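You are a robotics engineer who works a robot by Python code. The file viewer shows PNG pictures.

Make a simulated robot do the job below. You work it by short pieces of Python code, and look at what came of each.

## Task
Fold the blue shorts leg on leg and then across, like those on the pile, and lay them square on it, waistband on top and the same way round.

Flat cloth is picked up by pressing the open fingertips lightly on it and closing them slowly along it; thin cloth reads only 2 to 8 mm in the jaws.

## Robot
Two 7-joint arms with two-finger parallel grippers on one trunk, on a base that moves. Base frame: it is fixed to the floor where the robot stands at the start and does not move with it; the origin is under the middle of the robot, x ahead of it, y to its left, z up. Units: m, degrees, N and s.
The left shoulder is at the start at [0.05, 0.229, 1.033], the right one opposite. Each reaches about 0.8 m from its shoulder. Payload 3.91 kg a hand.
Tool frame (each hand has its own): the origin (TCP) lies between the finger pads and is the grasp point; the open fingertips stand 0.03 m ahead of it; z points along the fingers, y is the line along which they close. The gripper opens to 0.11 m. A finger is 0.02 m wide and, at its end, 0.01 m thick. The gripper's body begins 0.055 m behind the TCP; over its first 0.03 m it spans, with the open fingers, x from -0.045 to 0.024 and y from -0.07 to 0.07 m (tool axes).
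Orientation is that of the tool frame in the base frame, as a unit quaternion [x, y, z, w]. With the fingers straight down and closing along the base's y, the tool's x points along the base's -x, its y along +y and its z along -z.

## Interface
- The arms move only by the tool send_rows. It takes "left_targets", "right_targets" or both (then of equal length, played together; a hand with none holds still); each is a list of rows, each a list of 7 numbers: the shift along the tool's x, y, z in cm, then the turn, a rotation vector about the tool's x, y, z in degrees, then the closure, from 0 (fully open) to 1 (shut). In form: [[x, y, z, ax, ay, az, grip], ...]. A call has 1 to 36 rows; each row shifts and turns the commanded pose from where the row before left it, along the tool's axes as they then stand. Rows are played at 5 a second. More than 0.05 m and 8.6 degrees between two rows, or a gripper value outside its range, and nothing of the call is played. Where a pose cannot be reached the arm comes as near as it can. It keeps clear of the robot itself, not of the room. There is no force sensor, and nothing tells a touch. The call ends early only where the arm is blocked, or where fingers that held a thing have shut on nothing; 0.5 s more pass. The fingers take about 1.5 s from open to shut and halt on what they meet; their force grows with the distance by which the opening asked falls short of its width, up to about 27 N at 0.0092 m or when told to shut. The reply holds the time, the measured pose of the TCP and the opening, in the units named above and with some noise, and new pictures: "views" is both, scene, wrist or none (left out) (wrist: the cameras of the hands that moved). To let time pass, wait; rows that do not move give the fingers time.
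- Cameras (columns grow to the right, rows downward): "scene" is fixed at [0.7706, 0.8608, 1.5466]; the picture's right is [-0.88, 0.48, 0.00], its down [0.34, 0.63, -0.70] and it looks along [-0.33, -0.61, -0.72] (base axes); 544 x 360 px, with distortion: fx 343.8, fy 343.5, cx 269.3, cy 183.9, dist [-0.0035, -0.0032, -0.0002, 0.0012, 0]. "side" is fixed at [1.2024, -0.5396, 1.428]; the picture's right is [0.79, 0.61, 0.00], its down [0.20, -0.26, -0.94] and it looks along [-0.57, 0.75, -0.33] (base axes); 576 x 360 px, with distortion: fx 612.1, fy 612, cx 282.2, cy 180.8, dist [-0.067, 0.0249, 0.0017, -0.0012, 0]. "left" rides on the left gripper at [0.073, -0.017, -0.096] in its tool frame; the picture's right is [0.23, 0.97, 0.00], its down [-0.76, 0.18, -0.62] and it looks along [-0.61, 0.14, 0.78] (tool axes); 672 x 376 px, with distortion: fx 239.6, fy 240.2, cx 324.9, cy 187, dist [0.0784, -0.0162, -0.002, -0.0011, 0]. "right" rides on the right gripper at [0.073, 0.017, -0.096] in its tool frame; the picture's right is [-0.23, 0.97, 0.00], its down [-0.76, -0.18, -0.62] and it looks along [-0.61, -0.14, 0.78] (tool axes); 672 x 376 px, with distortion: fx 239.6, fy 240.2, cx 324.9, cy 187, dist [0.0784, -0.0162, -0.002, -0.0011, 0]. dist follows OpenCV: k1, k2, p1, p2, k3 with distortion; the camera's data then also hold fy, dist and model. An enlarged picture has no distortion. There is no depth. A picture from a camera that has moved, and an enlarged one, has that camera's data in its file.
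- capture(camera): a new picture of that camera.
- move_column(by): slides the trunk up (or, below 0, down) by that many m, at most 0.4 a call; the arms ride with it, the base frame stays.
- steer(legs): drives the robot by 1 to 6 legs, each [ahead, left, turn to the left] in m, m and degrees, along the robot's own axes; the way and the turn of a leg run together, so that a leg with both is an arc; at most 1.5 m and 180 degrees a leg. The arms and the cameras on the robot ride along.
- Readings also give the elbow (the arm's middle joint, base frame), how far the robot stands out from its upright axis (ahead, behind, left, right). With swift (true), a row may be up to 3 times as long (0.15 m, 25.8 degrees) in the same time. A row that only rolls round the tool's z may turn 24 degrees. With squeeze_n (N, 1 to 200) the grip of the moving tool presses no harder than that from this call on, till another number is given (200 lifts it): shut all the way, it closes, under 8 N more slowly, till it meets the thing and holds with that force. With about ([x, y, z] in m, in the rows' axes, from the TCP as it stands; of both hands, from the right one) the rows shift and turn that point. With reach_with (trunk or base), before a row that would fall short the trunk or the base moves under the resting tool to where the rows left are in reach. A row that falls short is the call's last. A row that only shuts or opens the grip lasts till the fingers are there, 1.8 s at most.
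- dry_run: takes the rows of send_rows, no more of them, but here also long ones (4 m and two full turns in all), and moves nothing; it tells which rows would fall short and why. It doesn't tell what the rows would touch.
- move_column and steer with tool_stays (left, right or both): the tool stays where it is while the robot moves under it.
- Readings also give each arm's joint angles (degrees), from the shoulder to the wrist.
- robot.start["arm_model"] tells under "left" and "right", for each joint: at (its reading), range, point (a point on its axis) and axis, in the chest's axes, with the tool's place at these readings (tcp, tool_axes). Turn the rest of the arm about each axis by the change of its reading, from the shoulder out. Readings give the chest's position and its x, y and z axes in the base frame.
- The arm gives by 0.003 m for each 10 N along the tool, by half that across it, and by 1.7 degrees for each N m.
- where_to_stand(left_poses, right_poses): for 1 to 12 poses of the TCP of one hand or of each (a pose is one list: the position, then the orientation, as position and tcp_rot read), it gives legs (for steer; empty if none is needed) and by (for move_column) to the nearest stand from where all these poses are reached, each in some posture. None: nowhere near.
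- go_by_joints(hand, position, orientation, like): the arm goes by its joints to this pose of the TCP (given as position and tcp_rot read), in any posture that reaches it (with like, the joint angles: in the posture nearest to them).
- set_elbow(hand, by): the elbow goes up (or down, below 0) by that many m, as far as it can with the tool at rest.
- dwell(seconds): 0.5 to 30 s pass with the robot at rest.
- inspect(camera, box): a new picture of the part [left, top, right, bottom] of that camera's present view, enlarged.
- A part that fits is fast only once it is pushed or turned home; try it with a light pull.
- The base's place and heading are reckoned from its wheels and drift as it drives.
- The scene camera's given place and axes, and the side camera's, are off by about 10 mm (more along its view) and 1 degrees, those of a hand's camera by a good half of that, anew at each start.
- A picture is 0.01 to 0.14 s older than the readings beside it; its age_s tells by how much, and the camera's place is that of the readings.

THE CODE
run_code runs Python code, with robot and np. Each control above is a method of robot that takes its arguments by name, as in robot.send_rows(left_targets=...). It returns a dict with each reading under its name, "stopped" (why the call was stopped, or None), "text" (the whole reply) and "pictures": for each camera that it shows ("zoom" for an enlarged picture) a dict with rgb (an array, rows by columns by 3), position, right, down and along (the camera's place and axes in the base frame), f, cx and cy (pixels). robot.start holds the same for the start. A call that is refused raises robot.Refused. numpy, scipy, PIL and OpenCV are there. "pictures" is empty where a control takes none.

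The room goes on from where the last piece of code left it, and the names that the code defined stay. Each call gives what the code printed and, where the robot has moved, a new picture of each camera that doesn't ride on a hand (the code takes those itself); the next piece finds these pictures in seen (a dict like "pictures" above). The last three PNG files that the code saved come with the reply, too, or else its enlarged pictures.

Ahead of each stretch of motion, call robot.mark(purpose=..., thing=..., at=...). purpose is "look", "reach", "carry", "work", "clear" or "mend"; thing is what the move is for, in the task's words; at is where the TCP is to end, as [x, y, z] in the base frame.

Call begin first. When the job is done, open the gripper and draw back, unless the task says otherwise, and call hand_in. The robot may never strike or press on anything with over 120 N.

Request:
begin()

```text
The code runs in /workdir/runs/start0.
t: 0.0
left_position: [0.2685, 0.3743, 1.1207]
left_tcp_rot: [0.003, 1.0, 0.004, 0.003]
left_opening: 0.11
left_joint angles: [22.6, 135.0, 3.8, 110.4, 140.1, -99.7, 16.8]
left_elbow: [-0.016, 0.4471, 1.2439]
right_position: [0.4116, 0.0596, 1.1695]
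right_tcp_rot: [-0.002, 1.0, -0.001, -0.002]
right_opening: 0.11
right_joint angles: [150.1, -11.6, -128.4, 51.6, -16.7, 100.5, -132.7]
right_elbow: [0.2109, -0.151, 1.287]
trunk travel left (down, up): [-0.253, 0.25]
robot x, y, heading: [0.0009, 0.0025, 0.2]
stands out: [0.46, 0.3, 0.52, 0.3]
chest position: [-0.0002, -0.0, 1.0329]
chest axes: [[1.0, 0.0, 0.0], [0.0, 1.0, 0.0], [0.0, 0.0, 1.0]]
at 0 s; pictures: scene, side
```

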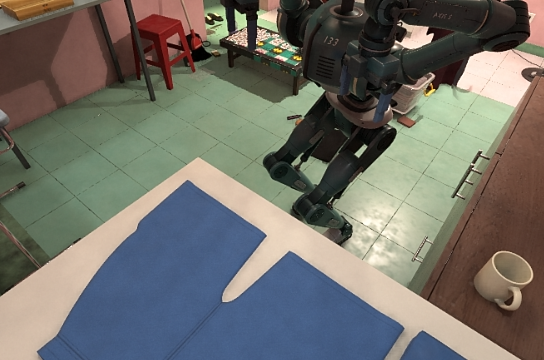

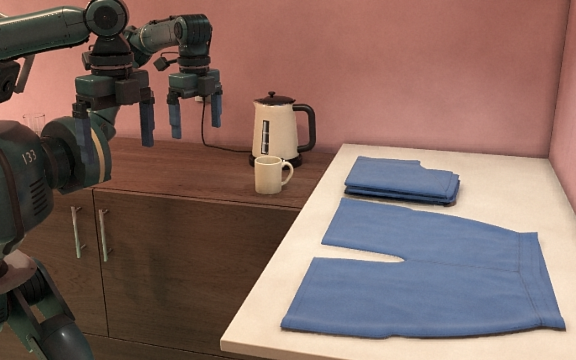

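```python
import numpy as np, cv2, json
from PIL import Image
print(robot.start.keys())
print(robot.start['arm_model'])
P={}
for c in ['scene','side','left','right']:
    r=robot.capture(camera=c)
    p=r['pictures'][c]
    P[c]=p
    print(c,{k:v for k,v in p.items() if k!='rgb'})
def save(p,name,s=2):
    im=Image.fromarray(np.asarray(p['rgb']).astype(np.uint8))
    im=im.resize((im.width*s,im.height*s),Image.LANCZOS); im.save(name)
save(P['side'],'side.png');save(P['left'],'left.png');save(P['right'],'right.png')
```

```text
dict_keys(['stopped', 'text', 't', 'left_position', 'left_tcp_rot', 'left_opening', 'left_joint angles', 'left_elbow', 'right_position', 'right_tcp_rot', 'right_opening', 'right_joint angles', 'right_elbow', 'trunk travel left (down, up)', 'robot x, y, heading', 'stands out', 'chest position', 'chest axes', 'pictures', 'arm_model'])
{'left': {'at': [22.55, 135.02, 3.79, 110.41, 140.11, -99.74, 16.78], 'range': [[-66.0, 170.0], [-23.0, 147.0], [-147.0, 147.0], [2.0, 144.0], [-164.0, 164.0], [-115.0, 115.0], [-172.0, 172.0]], 'point': [[0.05, 0.1646, 0.0], [0.05, 0.229, 0.0], [0.0248, 0.2947, 0.0608], [-0.016, 0.4472, 0.211], [0.0756, 0.4323, 0.2427], [0.2676, 0.373, 0.2777], [0.2679, 0.3734, 0.2227]], 'axis': [[0.0, -1.0, 0.0], [0.9235, 0.0, 0.3836], [0.2713, -0.7069, -0.6532], [0.3316, 0.7058, -0.626], [-0.9415, 0.2903, -0.1714], [-0.2934, -0.956, -0.0075], [-0.0044, -0.0065, 1.0]], 'slides': [False, False, False, False, False, False, False], 'tcp': [0.2685, 0.3743, 0.0877], 'tool_axes': [[-1.0, 0.0049, -0.0044], [0.0049, 1.0, 0.0065], [0.0044, 0.0065, -1.0]]}, 'right': {'at': [150.05, -11.57, -128.38, 51.55, -16.71, 100.48, -132.66], 'range': [[-66.0, 170.0], [-23.0, 147.0], [-147.0, 147.0], [2.0, 144.0], [-164.0, 164.0], [-115.0, 115.0], [-172.0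, 172.0]], 'point': [[0.05, -0.1646, 0.0], [0.05, -0.229, 0.0], [0.0955, -0.2103, 0.0789], [0.2108, -0.1515, 0.2542], [0.2765, -0.0882, 0.2902], [0.4119, 0.06, 0.3266], [0.4118, 0.0598, 0.2716]], 'axis': [[0.0, -1.0, 0.0], [0.8665, 0.0, -0.4992], [0.4891, 0.2006, 0.8489], [-0.7414, 0.6083, 0.2834], [0.664, 0.7262, 0.1784], [-0.7381, 0.6747, 0.0005], [-0.0028, -0.0023, -1.0]], 'slides': [False, False, False, False, False, False, False], 'tcp': [0.4114, 0.0595, 0.1366], 'tool_axes': [[-1.0, -0.0039, 0.0028], [-0.0039, 1.0, -0.0023], [-0.0028, -0.0023, -1.0]]}}
scene {'position': array([0.7706, 0.8608, 1.5466]), 'right': array([-0.8782,  0.4783,  0.    ]), 'down': array([ 0.3437,  0.631 , -0.6955]), 'along': array([-0.3327, -0.6108, -0.7185]), 'f': 343.8, 'cx': 269.3, 'cy': 183.9, 'fy': 343.5, 'dist': array([-0.0035, -0.0032, -0.0002,  0.0012,  0.    ]), 'model': 'radial', 'age_s': 0.038}
side {'position': array([ 1.2024, -0.5396,  1.428 ]), 'right': array([0.7934, 0.6087, 0.    ]), 'down': array([ 0.2006, -0.2615, -0.9441]), 'along': array([-0.5747,  0.7491, -0.3296]), 'f': 612.1, 'cx': 282.2, 'cy': 180.8, 'fy': 612.0, 'dist': array([-0.067 ,  0.0249,  0.0017, -0.0012,  0.    ]), 'model': 'radial', 'age_s': 0.049}
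left {'position': array([0.1964, 0.3565, 1.2165]), 'right': array([-0.224 ,  0.9746,  0.0041]), 'down': array([0.7592, 0.1718, 0.6278]), 'along': array([ 0.611 ,  0.1437, -0.7785]), 'f': 239.6, 'cx': 324.9, 'cy': 187.0, 'fy': 240.2, 'dist': array([ 0.0784, -0.0162, -0.002 , -0.0011,  0.    ]), 'model': 'radial', 'age_s': 0.041}
right {'position': array([0.3379, 0.0769, 1.2653]), 'right': array([ 0.2219,  0.975 , -0.0038]), 'down': array([ 0.764 , -0.1715,  0.6221]), 'along': array([ 0.6059, -0.1409, -0.7829]), 'f': 239.6, 'cx': 324.9, 'cy': 187.0, 'fy': 240.2, 'dist': array([ 0.0784, -0.0162, -0.002 , -0.0011,  0.    ]), 'model': 'radial', 'age_s': 0.043}
at 0 s; pictures: side.png, left.png, right.png
```

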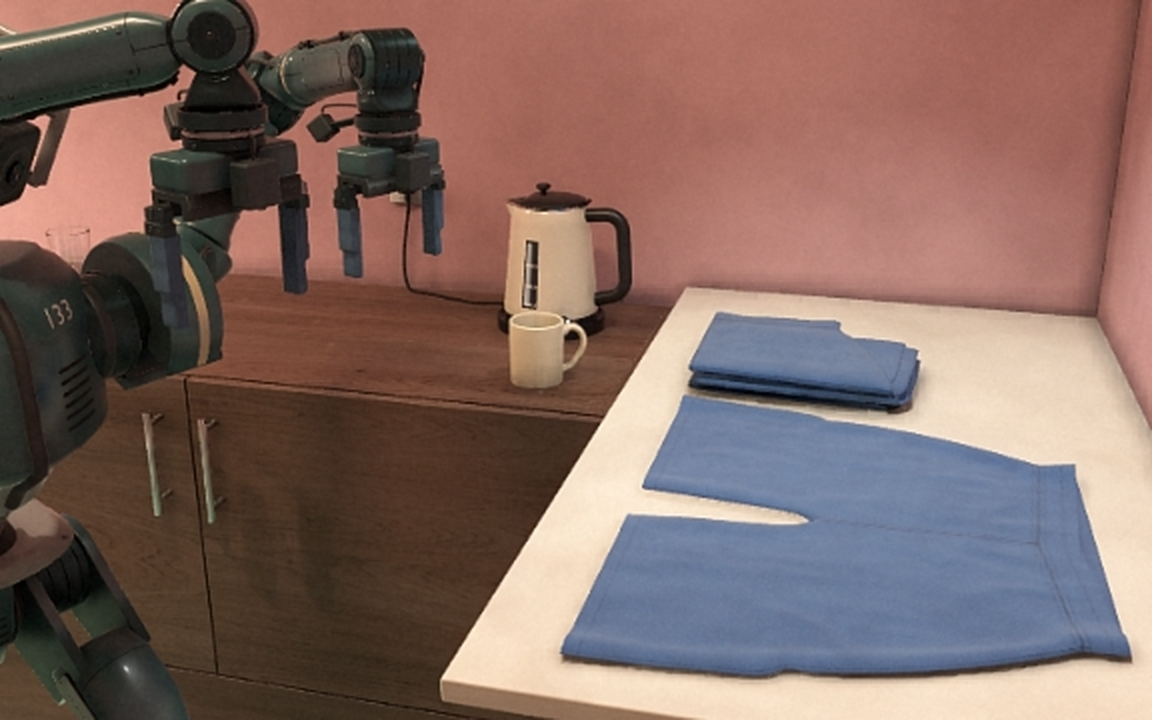

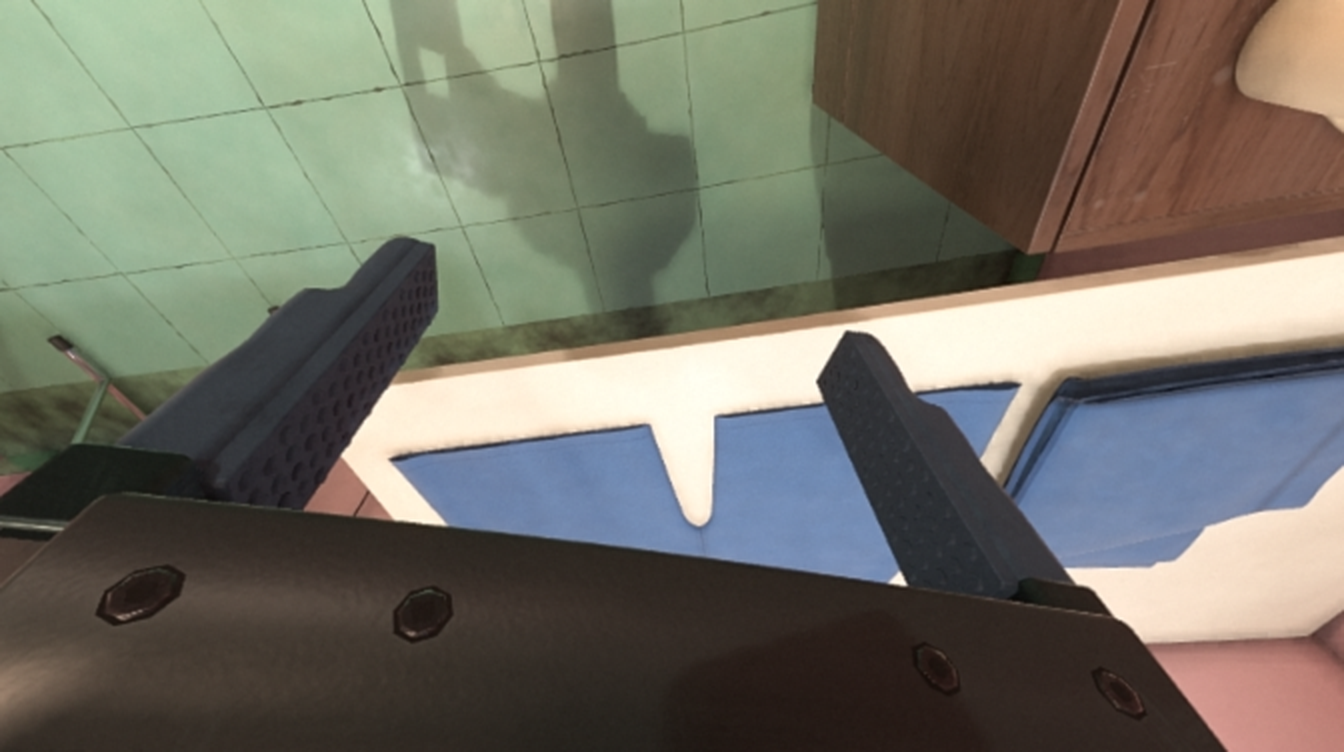

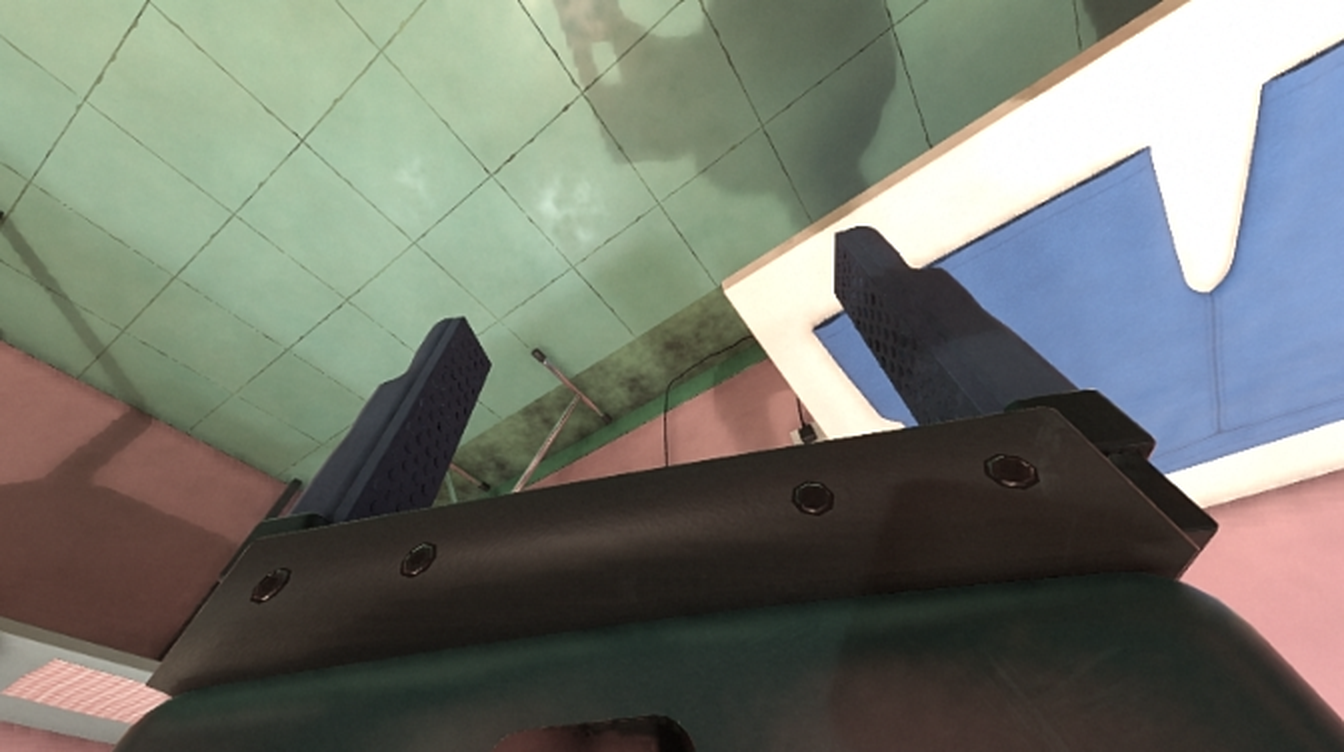

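```python
Z={}
def zoom(cam,box,name):
    r=robot.inspect(camera=cam,box=box)
    p=r['pictures']['zoom']; Z[name]=p
    Image.fromarray(np.asarray(p['rgb']).astype(np.uint8)).save(name+'.png')
    print(name,p['rgb'].shape,{k:v for k,v in p.items() if k!='rgb'})
    return p
zoom('side',[330,140,480,220],'z_pile')
zoom('left',[480,140,672,310],'z_pile_l')
save(P['scene'],'scene.png',2)
```

```text
z_pile (358, 576, 3) {'position': array([ 1.2024, -0.5396,  1.428 ]), 'right': array([0.7934, 0.6087, 0.    ]), 'down': array([ 0.2006, -0.2615, -0.9441]), 'along': array([-0.5747,  0.7491, -0.3296]), 'f': 2324.9, 'cx': -181.8, 'cy': 182.6, 'age_s': 0.049}
z_pile_l (378, 672, 3) {'position': array([0.1964, 0.3565, 1.2165]), 'right': array([-0.224 ,  0.9746,  0.0041]), 'down': array([0.7592, 0.1718, 0.6278]), 'along': array([ 0.611 ,  0.1437, -0.7785]), 'f': 553.0, 'cx': -81.9, 'cy': 104.5, 'age_s': 0.041}
at 0 s; pictures: z_pile.png, z_pile_l.png, scene.png
```

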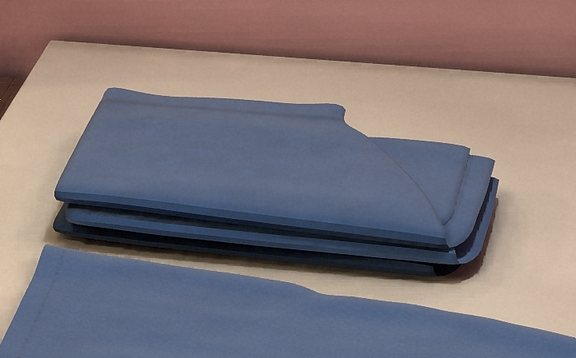

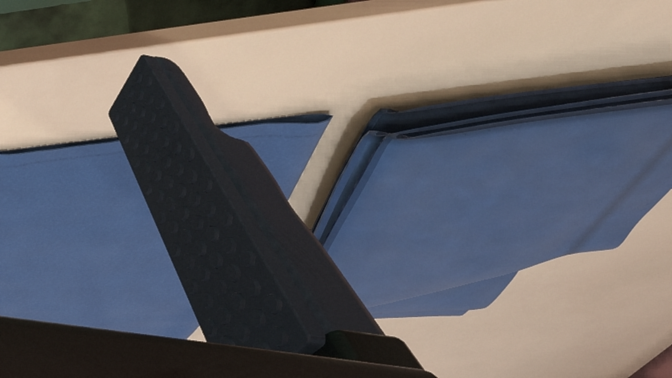

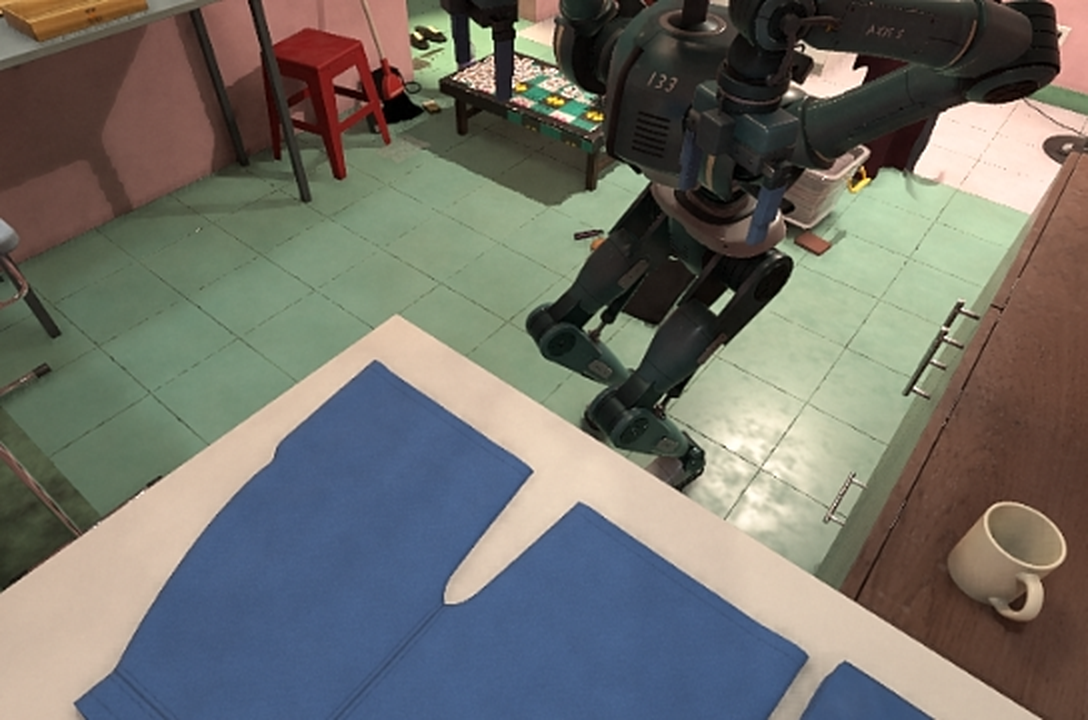

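```python
def ray(p,u,v):
    K=np.array([[p['f'],0,p['cx']],[0,p.get('fy',p['f']),p['cy']],[0,0,1.]])
    d=np.asarray(p.get('dist',np.zeros(5)),float)
    xy=cv2.undistortPointsIter(np.array([[[u,v]]],float),K,d,None,None,(3,50,1e-9))[0,0]
    r=xy[0]*np.asarray(p['right'])+xy[1]*np.asarray(p['down'])+np.asarray(p['along'])
    return np.asarray(p['position'],float),r/np.linalg.norm(r)
def proj(p,X):
    X=np.atleast_2d(X)-p['position']
    R=np.array([p['right'],p['down'],p['along']])
    K=np.array([[p['f'],0,p['cx']],[0,p.get('fy',p['f']),p['cy']],[0,0,1.]])
    d=np.asarray(p.get('dist',np.zeros(5)),float)
    return cv2.projectPoints((X@R.T).astype(float),np.zeros(3),np.zeros(3),K,d)[0][:,0]
def onz(p,u,v,z):
    o,d=ray(p,u,v); return o+d*(z-o[2])/d[2]
def tri(rs):
    A=np.zeros((3,3));b=np.zeros(3)
    for o,d in rs:
        M=np.eye(3)-np.outer(d,d);A+=M;b+=M@o
    X=np.linalg.solve(A,b)
    return X,[np.linalg.norm(np.cross(X-o,d)) for o,d in rs]
obs={'A':dict(scene=(376,360),side=(562,655),left=(392,459),right=(814,328)),
'B':dict(scene=(533,470),side=(627,515),left=(648,425),right=(1149,148)),
'C':dict(scene=(449,603),side=(810,519),left=(701,526),right=(1207,292)),
'D':dict(scene=(580,502),side=(643,487),left=(717,416),right=(1264,83)),
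'E':dict(scene=(808,655),side=(685,396),left=(1020,382)),
'F':dict(scene=(76,702),side=(1131,657)),
'T':dict(scene=(397,314),side=(441,682),right=(723,286)),
'P1':dict(scene=(846,661),side=(690,368),left=(1062,395))}
h=lambda uv:((uv[0]+.5)/2-.5,(uv[1]+.5)/2-.5)
np.set_printoptions(precision=4,suppress=True)
for k,o in obs.items():
    X,e=tri([ray(P[c],*h(uv)) for c,uv in o.items()])
    print(k,X,np.round(e,4))
```

```text
A [0.6475 0.1718 0.8577] [0.0147 0.0095 0.0069 0.0143]
B [0.5393 0.428  0.8524] [0.0068 0.0054 0.0107 0.0109]
C [0.6975 0.5343 0.8505] [0.0061 0.0055 0.0124 0.0153]
D [0.5124 0.4939 0.8506] [0.0067 0.0058 0.0116 0.0129]
E [0.4084 0.7548 0.859 ] [0.0032 0.0053 0.0062]
F [1.0493 0.452  0.8568] [0.0021 0.0021]
T [0.5834 0.0859 0.8487] [0.0161 0.0101 0.0149]
P1 [0.3984 0.778  0.8859] [0.0035 0.003  0.0006]
at 0 s; pictures: none, as the robot has not moved
```

```python
def topdown(p,z,org=(0.3,0.0),size=(1.0,1.3),ang=0,res=0.001,grid=True):
    # rows: along -x' (far on top), cols: along -y'
    n,m=int(size[0]/res),int(size[1]/res)
    a=np.radians(ang);ex=np.array([np.cos(a),np.sin(a)]);ey=np.array([-np.sin(a),np.cos(a)])
    I,J=np.mgrid[0:n,0:m]
    xs=org[0]+size[0]-I*res; ys=org[1]+size[1]-J*res
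    W=np.stack([xs*ex[0]+ys*ey[0],xs*ex[1]+ys*ey[1],np.full(xs.shape,z)],-1).reshape(-1,3)
    Xc=(W-p['position'])@np.array([p['right'],p['down'],p['along']]).T
    x=Xc[:,0]/Xc[:,2];y=Xc[:,1]/Xc[:,2];r2=x*x+y*y
    k1,k2,p1,p2,k3=p.get('dist',np.zeros(5))
    f=1+k1*r2+k2*r2*r2
    xd=x*f+2*p1*x*y+p2*(r2+2*x*x);yd=y*f+p1*(r2+2*y*y)+2*p2*x*y
    u=p['f']*xd+p['cx'];v=p.get('fy',p['f'])*yd+p['cy']
    bad=(Xc[:,2]<0.01)|(r2>3.2);u[bad]=-9;v[bad]=-9
    im=cv2.remap(np.asarray(p['rgb']).astype(np.uint8),u.reshape(n,m).astype(np.float32),v.reshape(n,m).astype(np.float32),cv2.INTER_CUBIC)
    if grid:
        ov=im.copy()
        for x in np.arange(np.ceil(org[0]*10)/10,org[0]+size[0]+1e-6,0.1):
            i=int(round((org[0]+size[0]-x)/res));cv2.line(ov,(0,i),(m,i),(255,255,0),1);cv2.putText(im,'%.1f'%x,(2,i-2),0,.45,(255,0,0),1);cv2.putText(ov,'%.1f'%x,(2,i-2),0,.45,(255,0,0),1)
        for y in np.arange(np.ceil(org[1]*10)/10,org[1]+size[1]+1e-6,0.1):
            j=int(round((org[1]+size[1]-y)/res));cv2.line(ov,(j,0),(j,n),(255,255,0),1);cv2.putText(im,'%.1f'%y,(j+2,12),0,.45,(255,0,0),1);cv2.putText(ov,'%.1f'%y,(j+2,12),0,.45,(255,0,0),1)
        im=cv2.addWeighted(im,.65,ov,.35,0)
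    return im
for c in ['side','scene','left']:
    Image.fromarray(topdown(P[c],0.855,org=(0.5,-0.2),size=(0.8,1.25),ang=22)).save('td_%s.png'%c)
```

```text
at 0 s; pictures: td_side.png, td_scene.png, td_left.png
```

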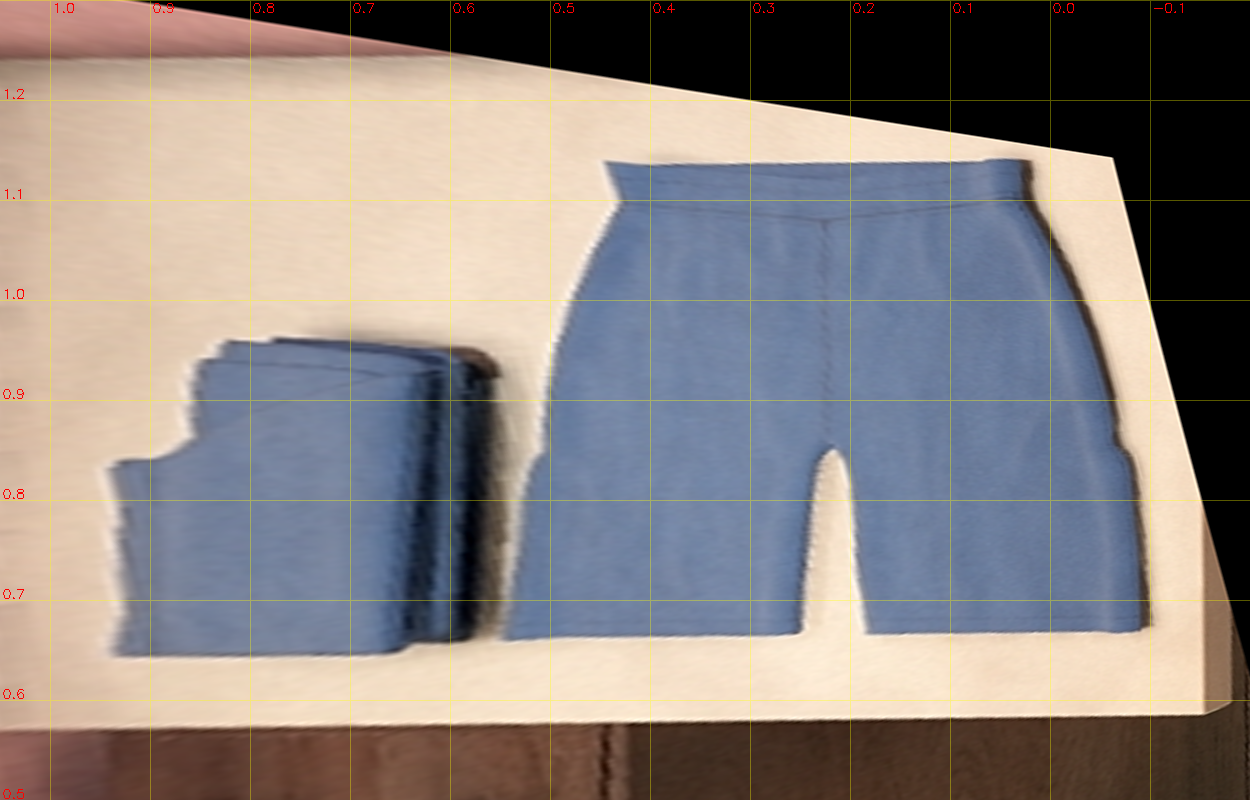

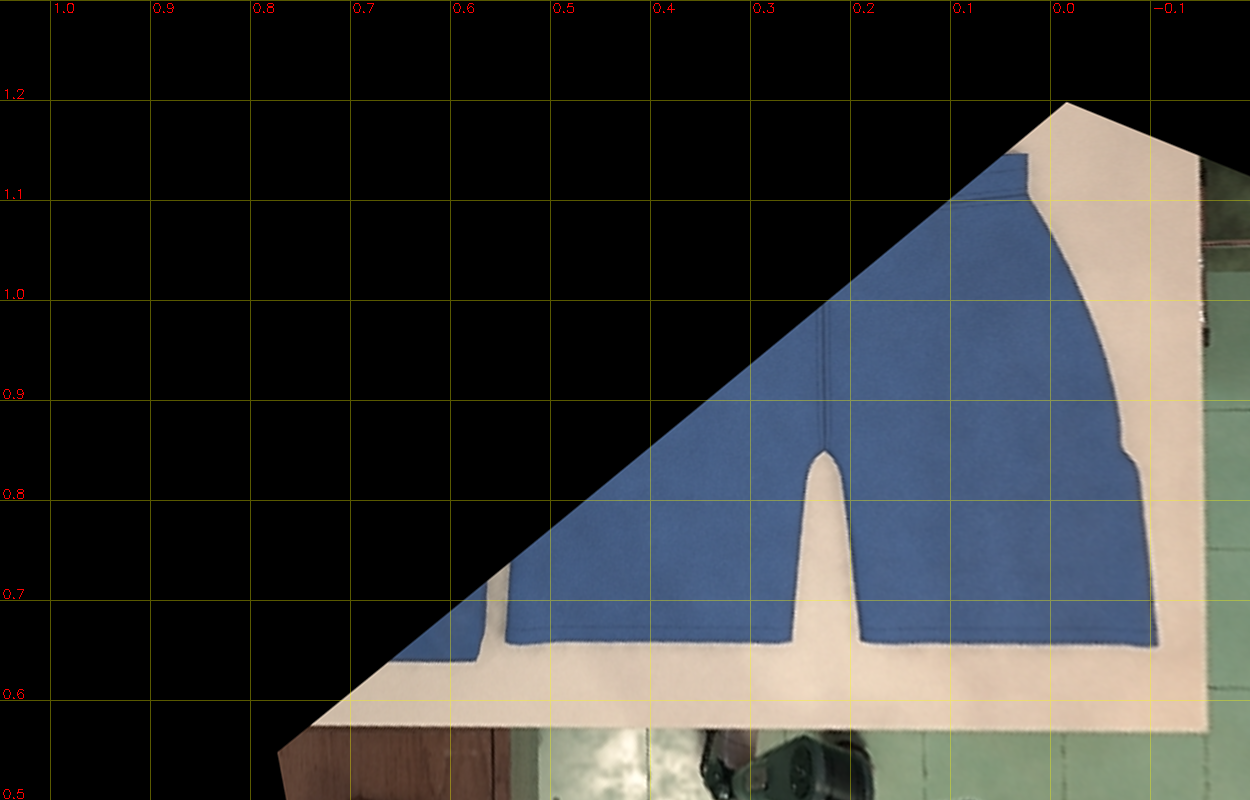

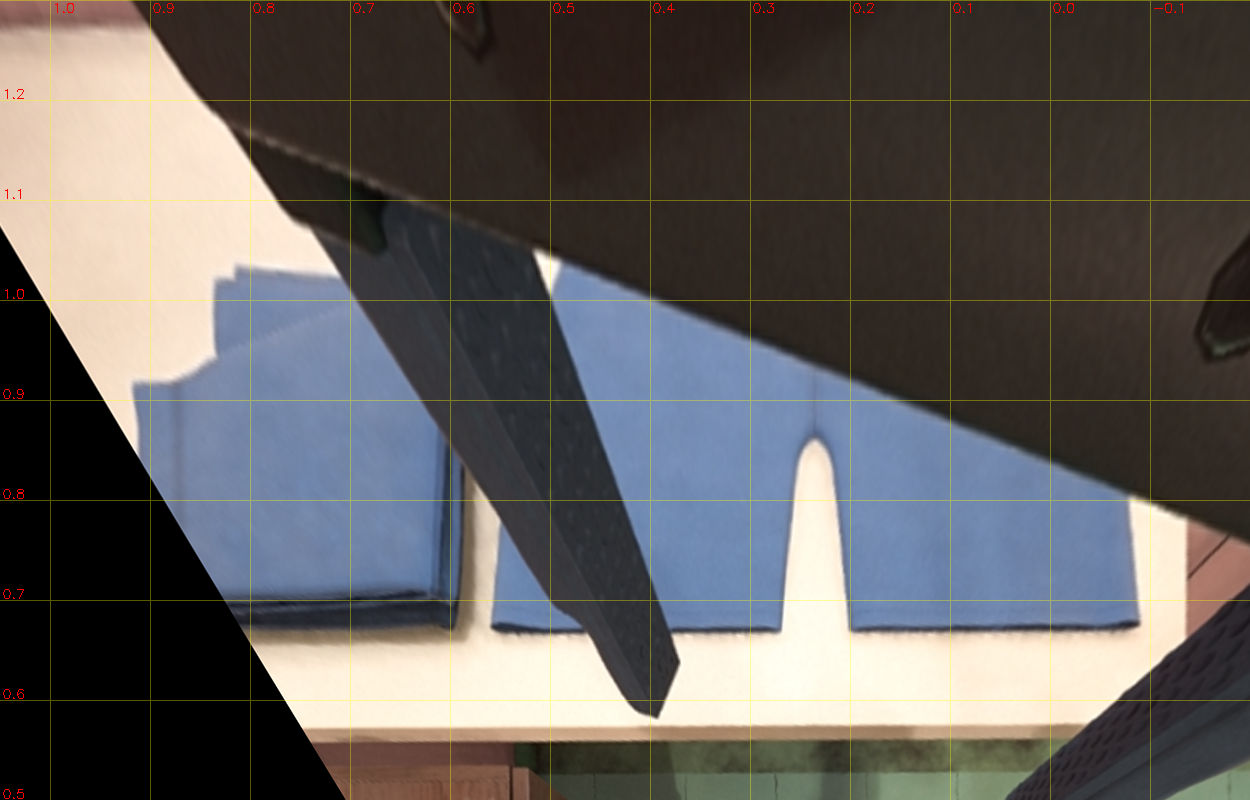

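```python
zoom('side',[265,290,385,360],'z_hem')
zoom('side',[476,280,576,345],'z_waist')
zoom('scene',[240,40,420,260],'z_body')
```

```text
z_hem (358, 576, 3) {'position': array([ 1.2024, -0.5396,  1.428 ]), 'right': array([0.7934, 0.6087, 0.    ]), 'down': array([ 0.2006, -0.2615, -0.9441]), 'along': array([-0.5747,  0.7491, -0.3296]), 'f': 2919.9, 'cx': 81.8, 'cy': -511.9, 'age_s': 0.049}
z_waist (358, 576, 3) {'position': array([ 1.2024, -0.5396,  1.428 ]), 'right': array([0.7934, 0.6087, 0.    ]), 'down': array([ 0.2006, -0.2615, -0.9441]), 'along': array([-0.5747,  0.7491, -0.3296]), 'f': 3269.0, 'cx': -1034.4, 'cy': -533.9, 'age_s': 0.049}
z_body (358, 544, 3) {'position': array([0.7706, 0.8608, 1.5466]), 'right': array([-0.8782,  0.4783,  0.    ]), 'down': array([ 0.3437,  0.631 , -0.6955]), 'along': array([-0.3327, -0.6108, -0.7185]), 'f': 559.2, 'cx': 173.3, 'cy': 234.4, 'age_s': 0.038}
at 0 s; pictures: z_hem.png, z_waist.png, z_body.png
```

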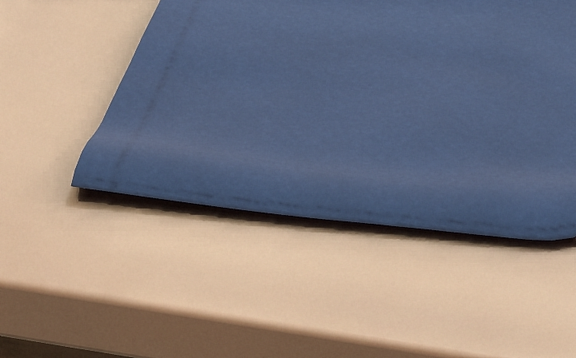

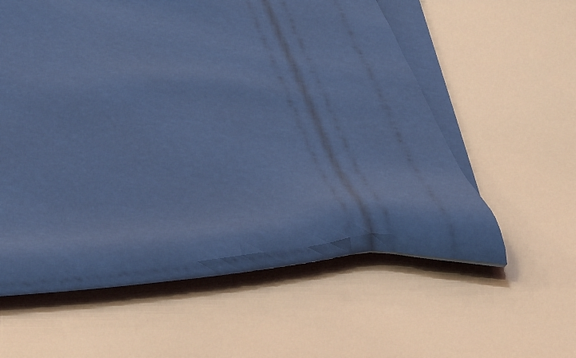

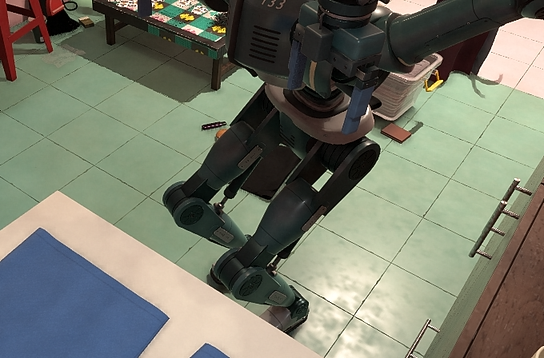

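```python
a22=np.radians(22);RT=np.array([[np.cos(a22),-np.sin(a22),0],[np.sin(a22),np.cos(a22),0],[0,0,1]])
toT=lambda X:np.asarray(X)@RT
toB=lambda X:np.asarray(X)@RT.T
for k,o in {'133':dict(scene=(662,80),side=(60,313)),'vent':dict(scene=(652,133),side=(76,380)),
 'mugrim':dict(scene=(1025,537),side=(537,319)),
 'cabjoint':dict(scene=(999,305),side=(187,378))}.items():
    X,e=tri([ray(P[c],*h(uv)) for c,uv in o.items()]);print(k,X,toT(X),np.round(e,4))
for y in [-0.1,0,0.1]:
    for uv in [(104,350),(103,400),(85,445),(40,495),(75,530),(150,630),(185,700)]:
        o,d=ray(P['side'],*h(uv));print(y,uv,o+d*(y-o[1])/d[1])
print(robot.start['stands out'])
zoom('side',[0,100,200,360],'z_body2')
zoom('right',[200,120,430,260],'z_under')
zoom('left',[380,0,672,200],'z_cab')
```

```text
133 [0.1254 0.0525 1.0977] [0.136  0.0017 1.0977] [0.0126 0.0126]
vent [0.1339 0.0567 1.0237] [0.1454 0.0024 1.0237] [0.0069 0.0069]
mugrim [0.1427 0.7759 0.9042] [0.4229 0.666  0.9042] [0.0003 0.0003]
cabjoint [-0.2891  0.4723  0.811 ] [-0.0912  0.5462  0.811 ] [0.0057 0.0057]
-0.1 (104, 350) [ 0.4615 -0.1     1.1579]
-0.1 (103, 400) [ 0.4517 -0.1     1.1184]
-0.1 (85, 445) [ 0.4187 -0.1     1.0751]
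-0.1 (40, 495) [ 0.3395 -0.1     1.0113]
-0.1 (75, 530) [ 0.3859 -0.1     0.9949]
-0.1 (150, 630) [ 0.4735 -0.1     0.9389]
-0.1 (185, 700) [ 0.5081 -0.1     0.8919]
0 (104, 350) [0.2929 0.     1.0965]
0 (103, 400) [0.2809 0.     1.048 ]
0 (85, 445) [0.2404 0.     0.9948]
0 (40, 495) [0.1432 0.     0.9165]
0 (75, 530) [0.2002 0.     0.8964]
0 (150, 630) [0.3076 0.     0.8277]
0 (185, 700) [0.3502 0.     0.77  ]
0.1 (104, 350) [0.1244 0.1    1.0351]
0.1 (103, 400) [0.1101 0.1    0.9776]
0.1 (85, 445) [0.0621 0.1    0.9146]
0.1 (40, 495) [-0.053   0.1     0.8218]
0.1 (75, 530) [0.0144 0.1    0.7979]
0.1 (150, 630) [0.1418 0.1    0.7164]
0.1 (185, 700) [0.1922 0.1    0.648 ]
[0.46, 0.3, 0.52, 0.3]
z_body2 (358, 576, 3) {'position': array([ 1.2024, -0.5396,  1.428 ]), 'right': array([0.7934, 0.6087, 0.    ]), 'down': array([ 0.2006, -0.2615, -0.9441]), 'along': array([-0.5747,  0.7491, -0.3296]), 'f': 831.0, 'cx': 411.4, 'cy': 111.5, 'age_s': 0.049}
z_under (378, 672, 3) {'position': array([0.3379, 0.0769, 1.2653]), 'right': array([ 0.2219,  0.975 , -0.0038]), 'down': array([ 0.764 , -0.1715,  0.6221]), 'along': array([ 0.6059, -0.1409, -0.7829]), 'f': 652.1, 'cx': 361.1, 'cy': 180.5, 'age_s': 0.043}
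z_cab (378, 672, 3) {'position': array([0.1964, 0.3565, 1.2165]), 'right': array([-0.224 ,  0.9746,  0.0041]), 'down': array([0.7592, 0.1718, 0.6278]), 'along': array([ 0.611 ,  0.1437, -0.7785]), 'f': 472.9, 'cx': 27.2, 'cy': 352.0, 'age_s': 0.041}
at 0 s; pictures: z_body2.png, z_under.png, z_cab.png
```

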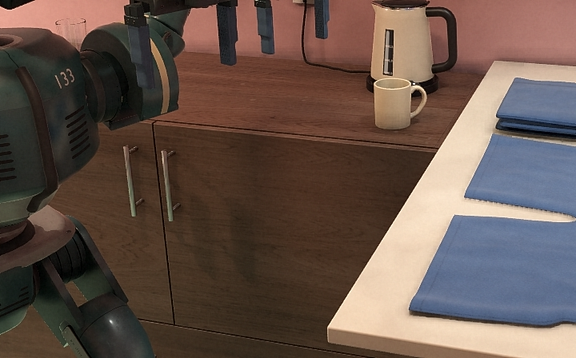

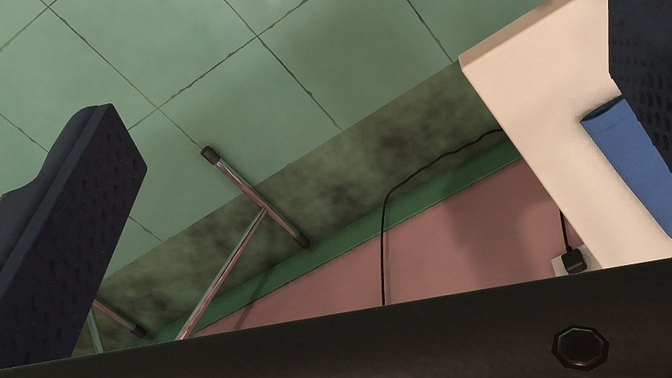

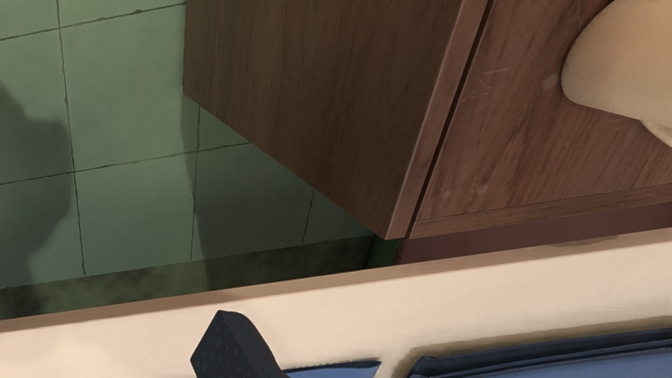

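```python
from scipy.spatial.transform import Rotation as Rot
AM=robot.start['arm_model']
def fk(hand,q,pts=False):
    m=AM[hand];R=np.eye(3);t=np.zeros(3);ps=[];ax=[]
    for i in range(7):
        a=np.array(m['axis'][i],float);a/=np.linalg.norm(a);p=np.array(m['point'][i])
        ps.append(R@p+t);ax.append(R@a)
        th=np.radians(q[i]-m['at'][i]);Kx=np.array([[0,-a[2],a[1]],[a[2],0,-a[0]],[-a[1],a[0],0]])
        Ri=np.eye(3)+np.sin(th)*Kx+(1-np.cos(th))*Kx@Kx
        t=R@(p-Ri@p)+t;R=R@Ri
    T=R@np.array(m['tcp'])+t;Rt=R@np.array(m['tool_axes']).T
    return (T,Rt,np.array(ps),np.array(ax)) if pts else (T,Rt)
ims=[]
for c in ['scene','side']:
    im=cv2.resize(np.asarray(P[c]['rgb']).astype(np.uint8),None,fx=2,fy=2,interpolation=cv2.INTER_CUBIC)
    im=np.clip((im/255.)**0.6*255,0,255).astype(np.uint8)
    for hd in ['left','right']:
        T,Rt,ps,ax=fk(hd,AM[hd]['at'],True)
        pts=np.vstack([ps,T,T+Rt@[0,.06,.03],T+Rt@[0,-.06,.03]])+[0,0,1.033]
        for u in proj(P[c],pts):cv2.circle(im,(int(u[0]*2+.5),int(u[1]*2+.5)),3,(255,255,0),-1)
    for z,col in [(0,(255,0,0)),(0.85,(0,255,255))]:
        for r in [0.1,0.2]:
            th=np.linspace(0,2*np.pi,37)
            u=proj(P[c],np.c_[r*np.cos(th),r*np.sin(th),np.full(37,z)])
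            cv2.polylines(im,[(u*2).astype(np.int32)],False,col,1)
        u=proj(P[c],[[0,0,z],[0.3,0,z]]);cv2.polylines(im,[(u*2).astype(np.int32)],False,col,1)
    Image.fromarray(im).save('ov_%s.png'%c)
for z in [0.3,0.4,0.5,0.6]:print(z,onz(P['scene'],*h((548,335)),z),onz(P['scene'],*h((620,425)),z))
```

```text
0.3 [ 0.1139 -0.2955  0.3   ] [0.1157 0.0535 0.3   ]
0.4 [ 0.1666 -0.2028  0.4   ] [0.1682 0.1183 0.4   ]
0.5 [ 0.2193 -0.11    0.5   ] [0.2208 0.183  0.5   ]
0.6 [ 0.272  -0.0172  0.6   ] [0.2733 0.2478 0.6   ]
at 0 s; pictures: ov_scene.png, ov_side.png
```

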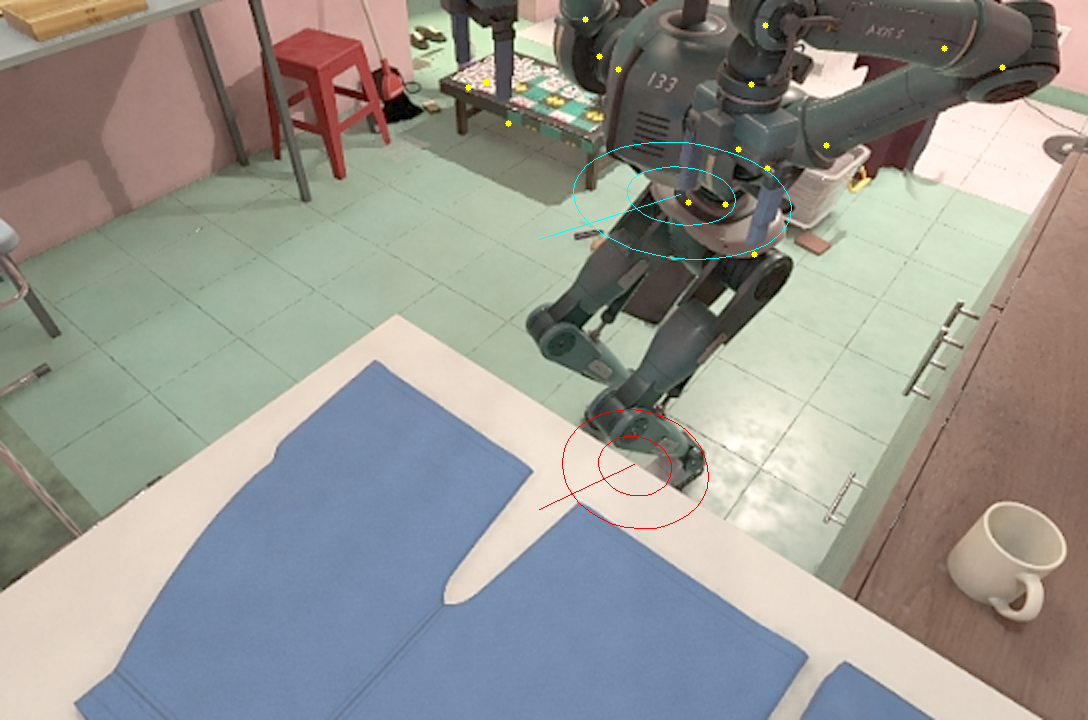

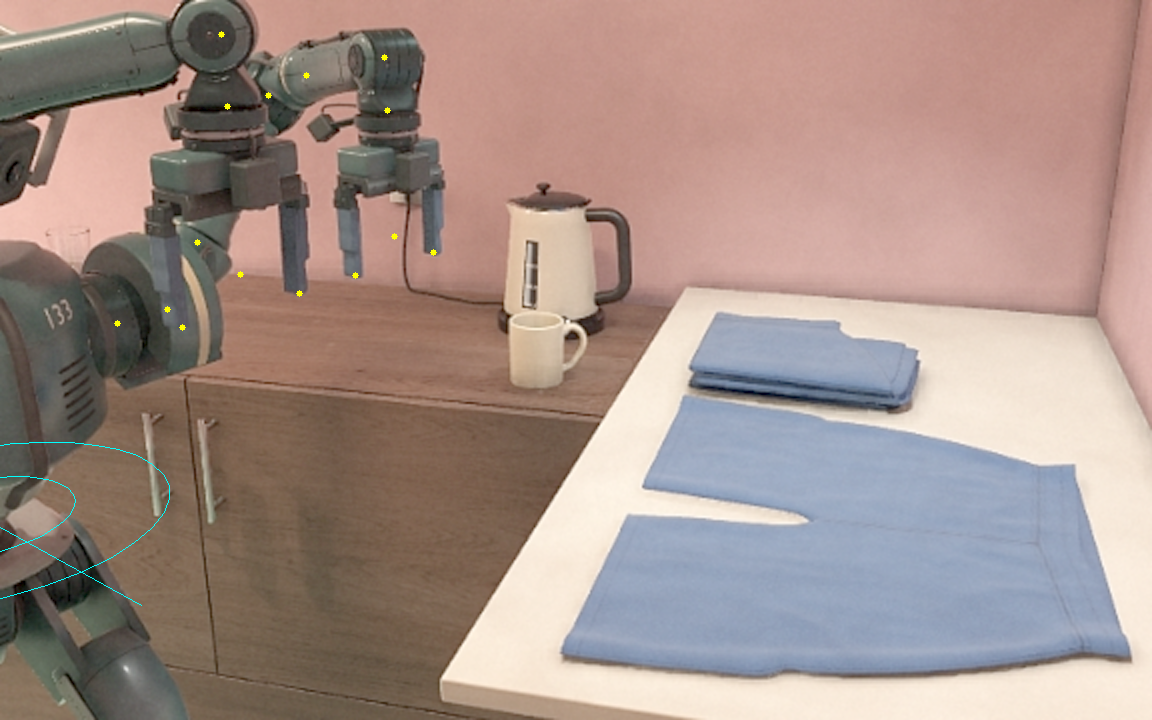

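```python
def zoomb(cam,box,name,g=0.6):
    r=robot.inspect(camera=cam,box=box)
    p=r['pictures']['zoom']; Z[name]=p
    im=np.clip((np.asarray(p['rgb'])/255.)**g*255,0,255).astype(np.uint8)
    im=cv2.resize(im,None,fx=2,fy=2,interpolation=cv2.INTER_CUBIC)
    Image.fromarray(im).save(name+'.png');return p
zoomb('scene',[260,70,410,170],'hipA')
zoomb('side',[0,230,130,360],'hipB')
zoomb('side',[390,150,480,212],'pileR')
```

```text
at 0 s; pictures: hipA.png, hipB.png, pileR.png
```

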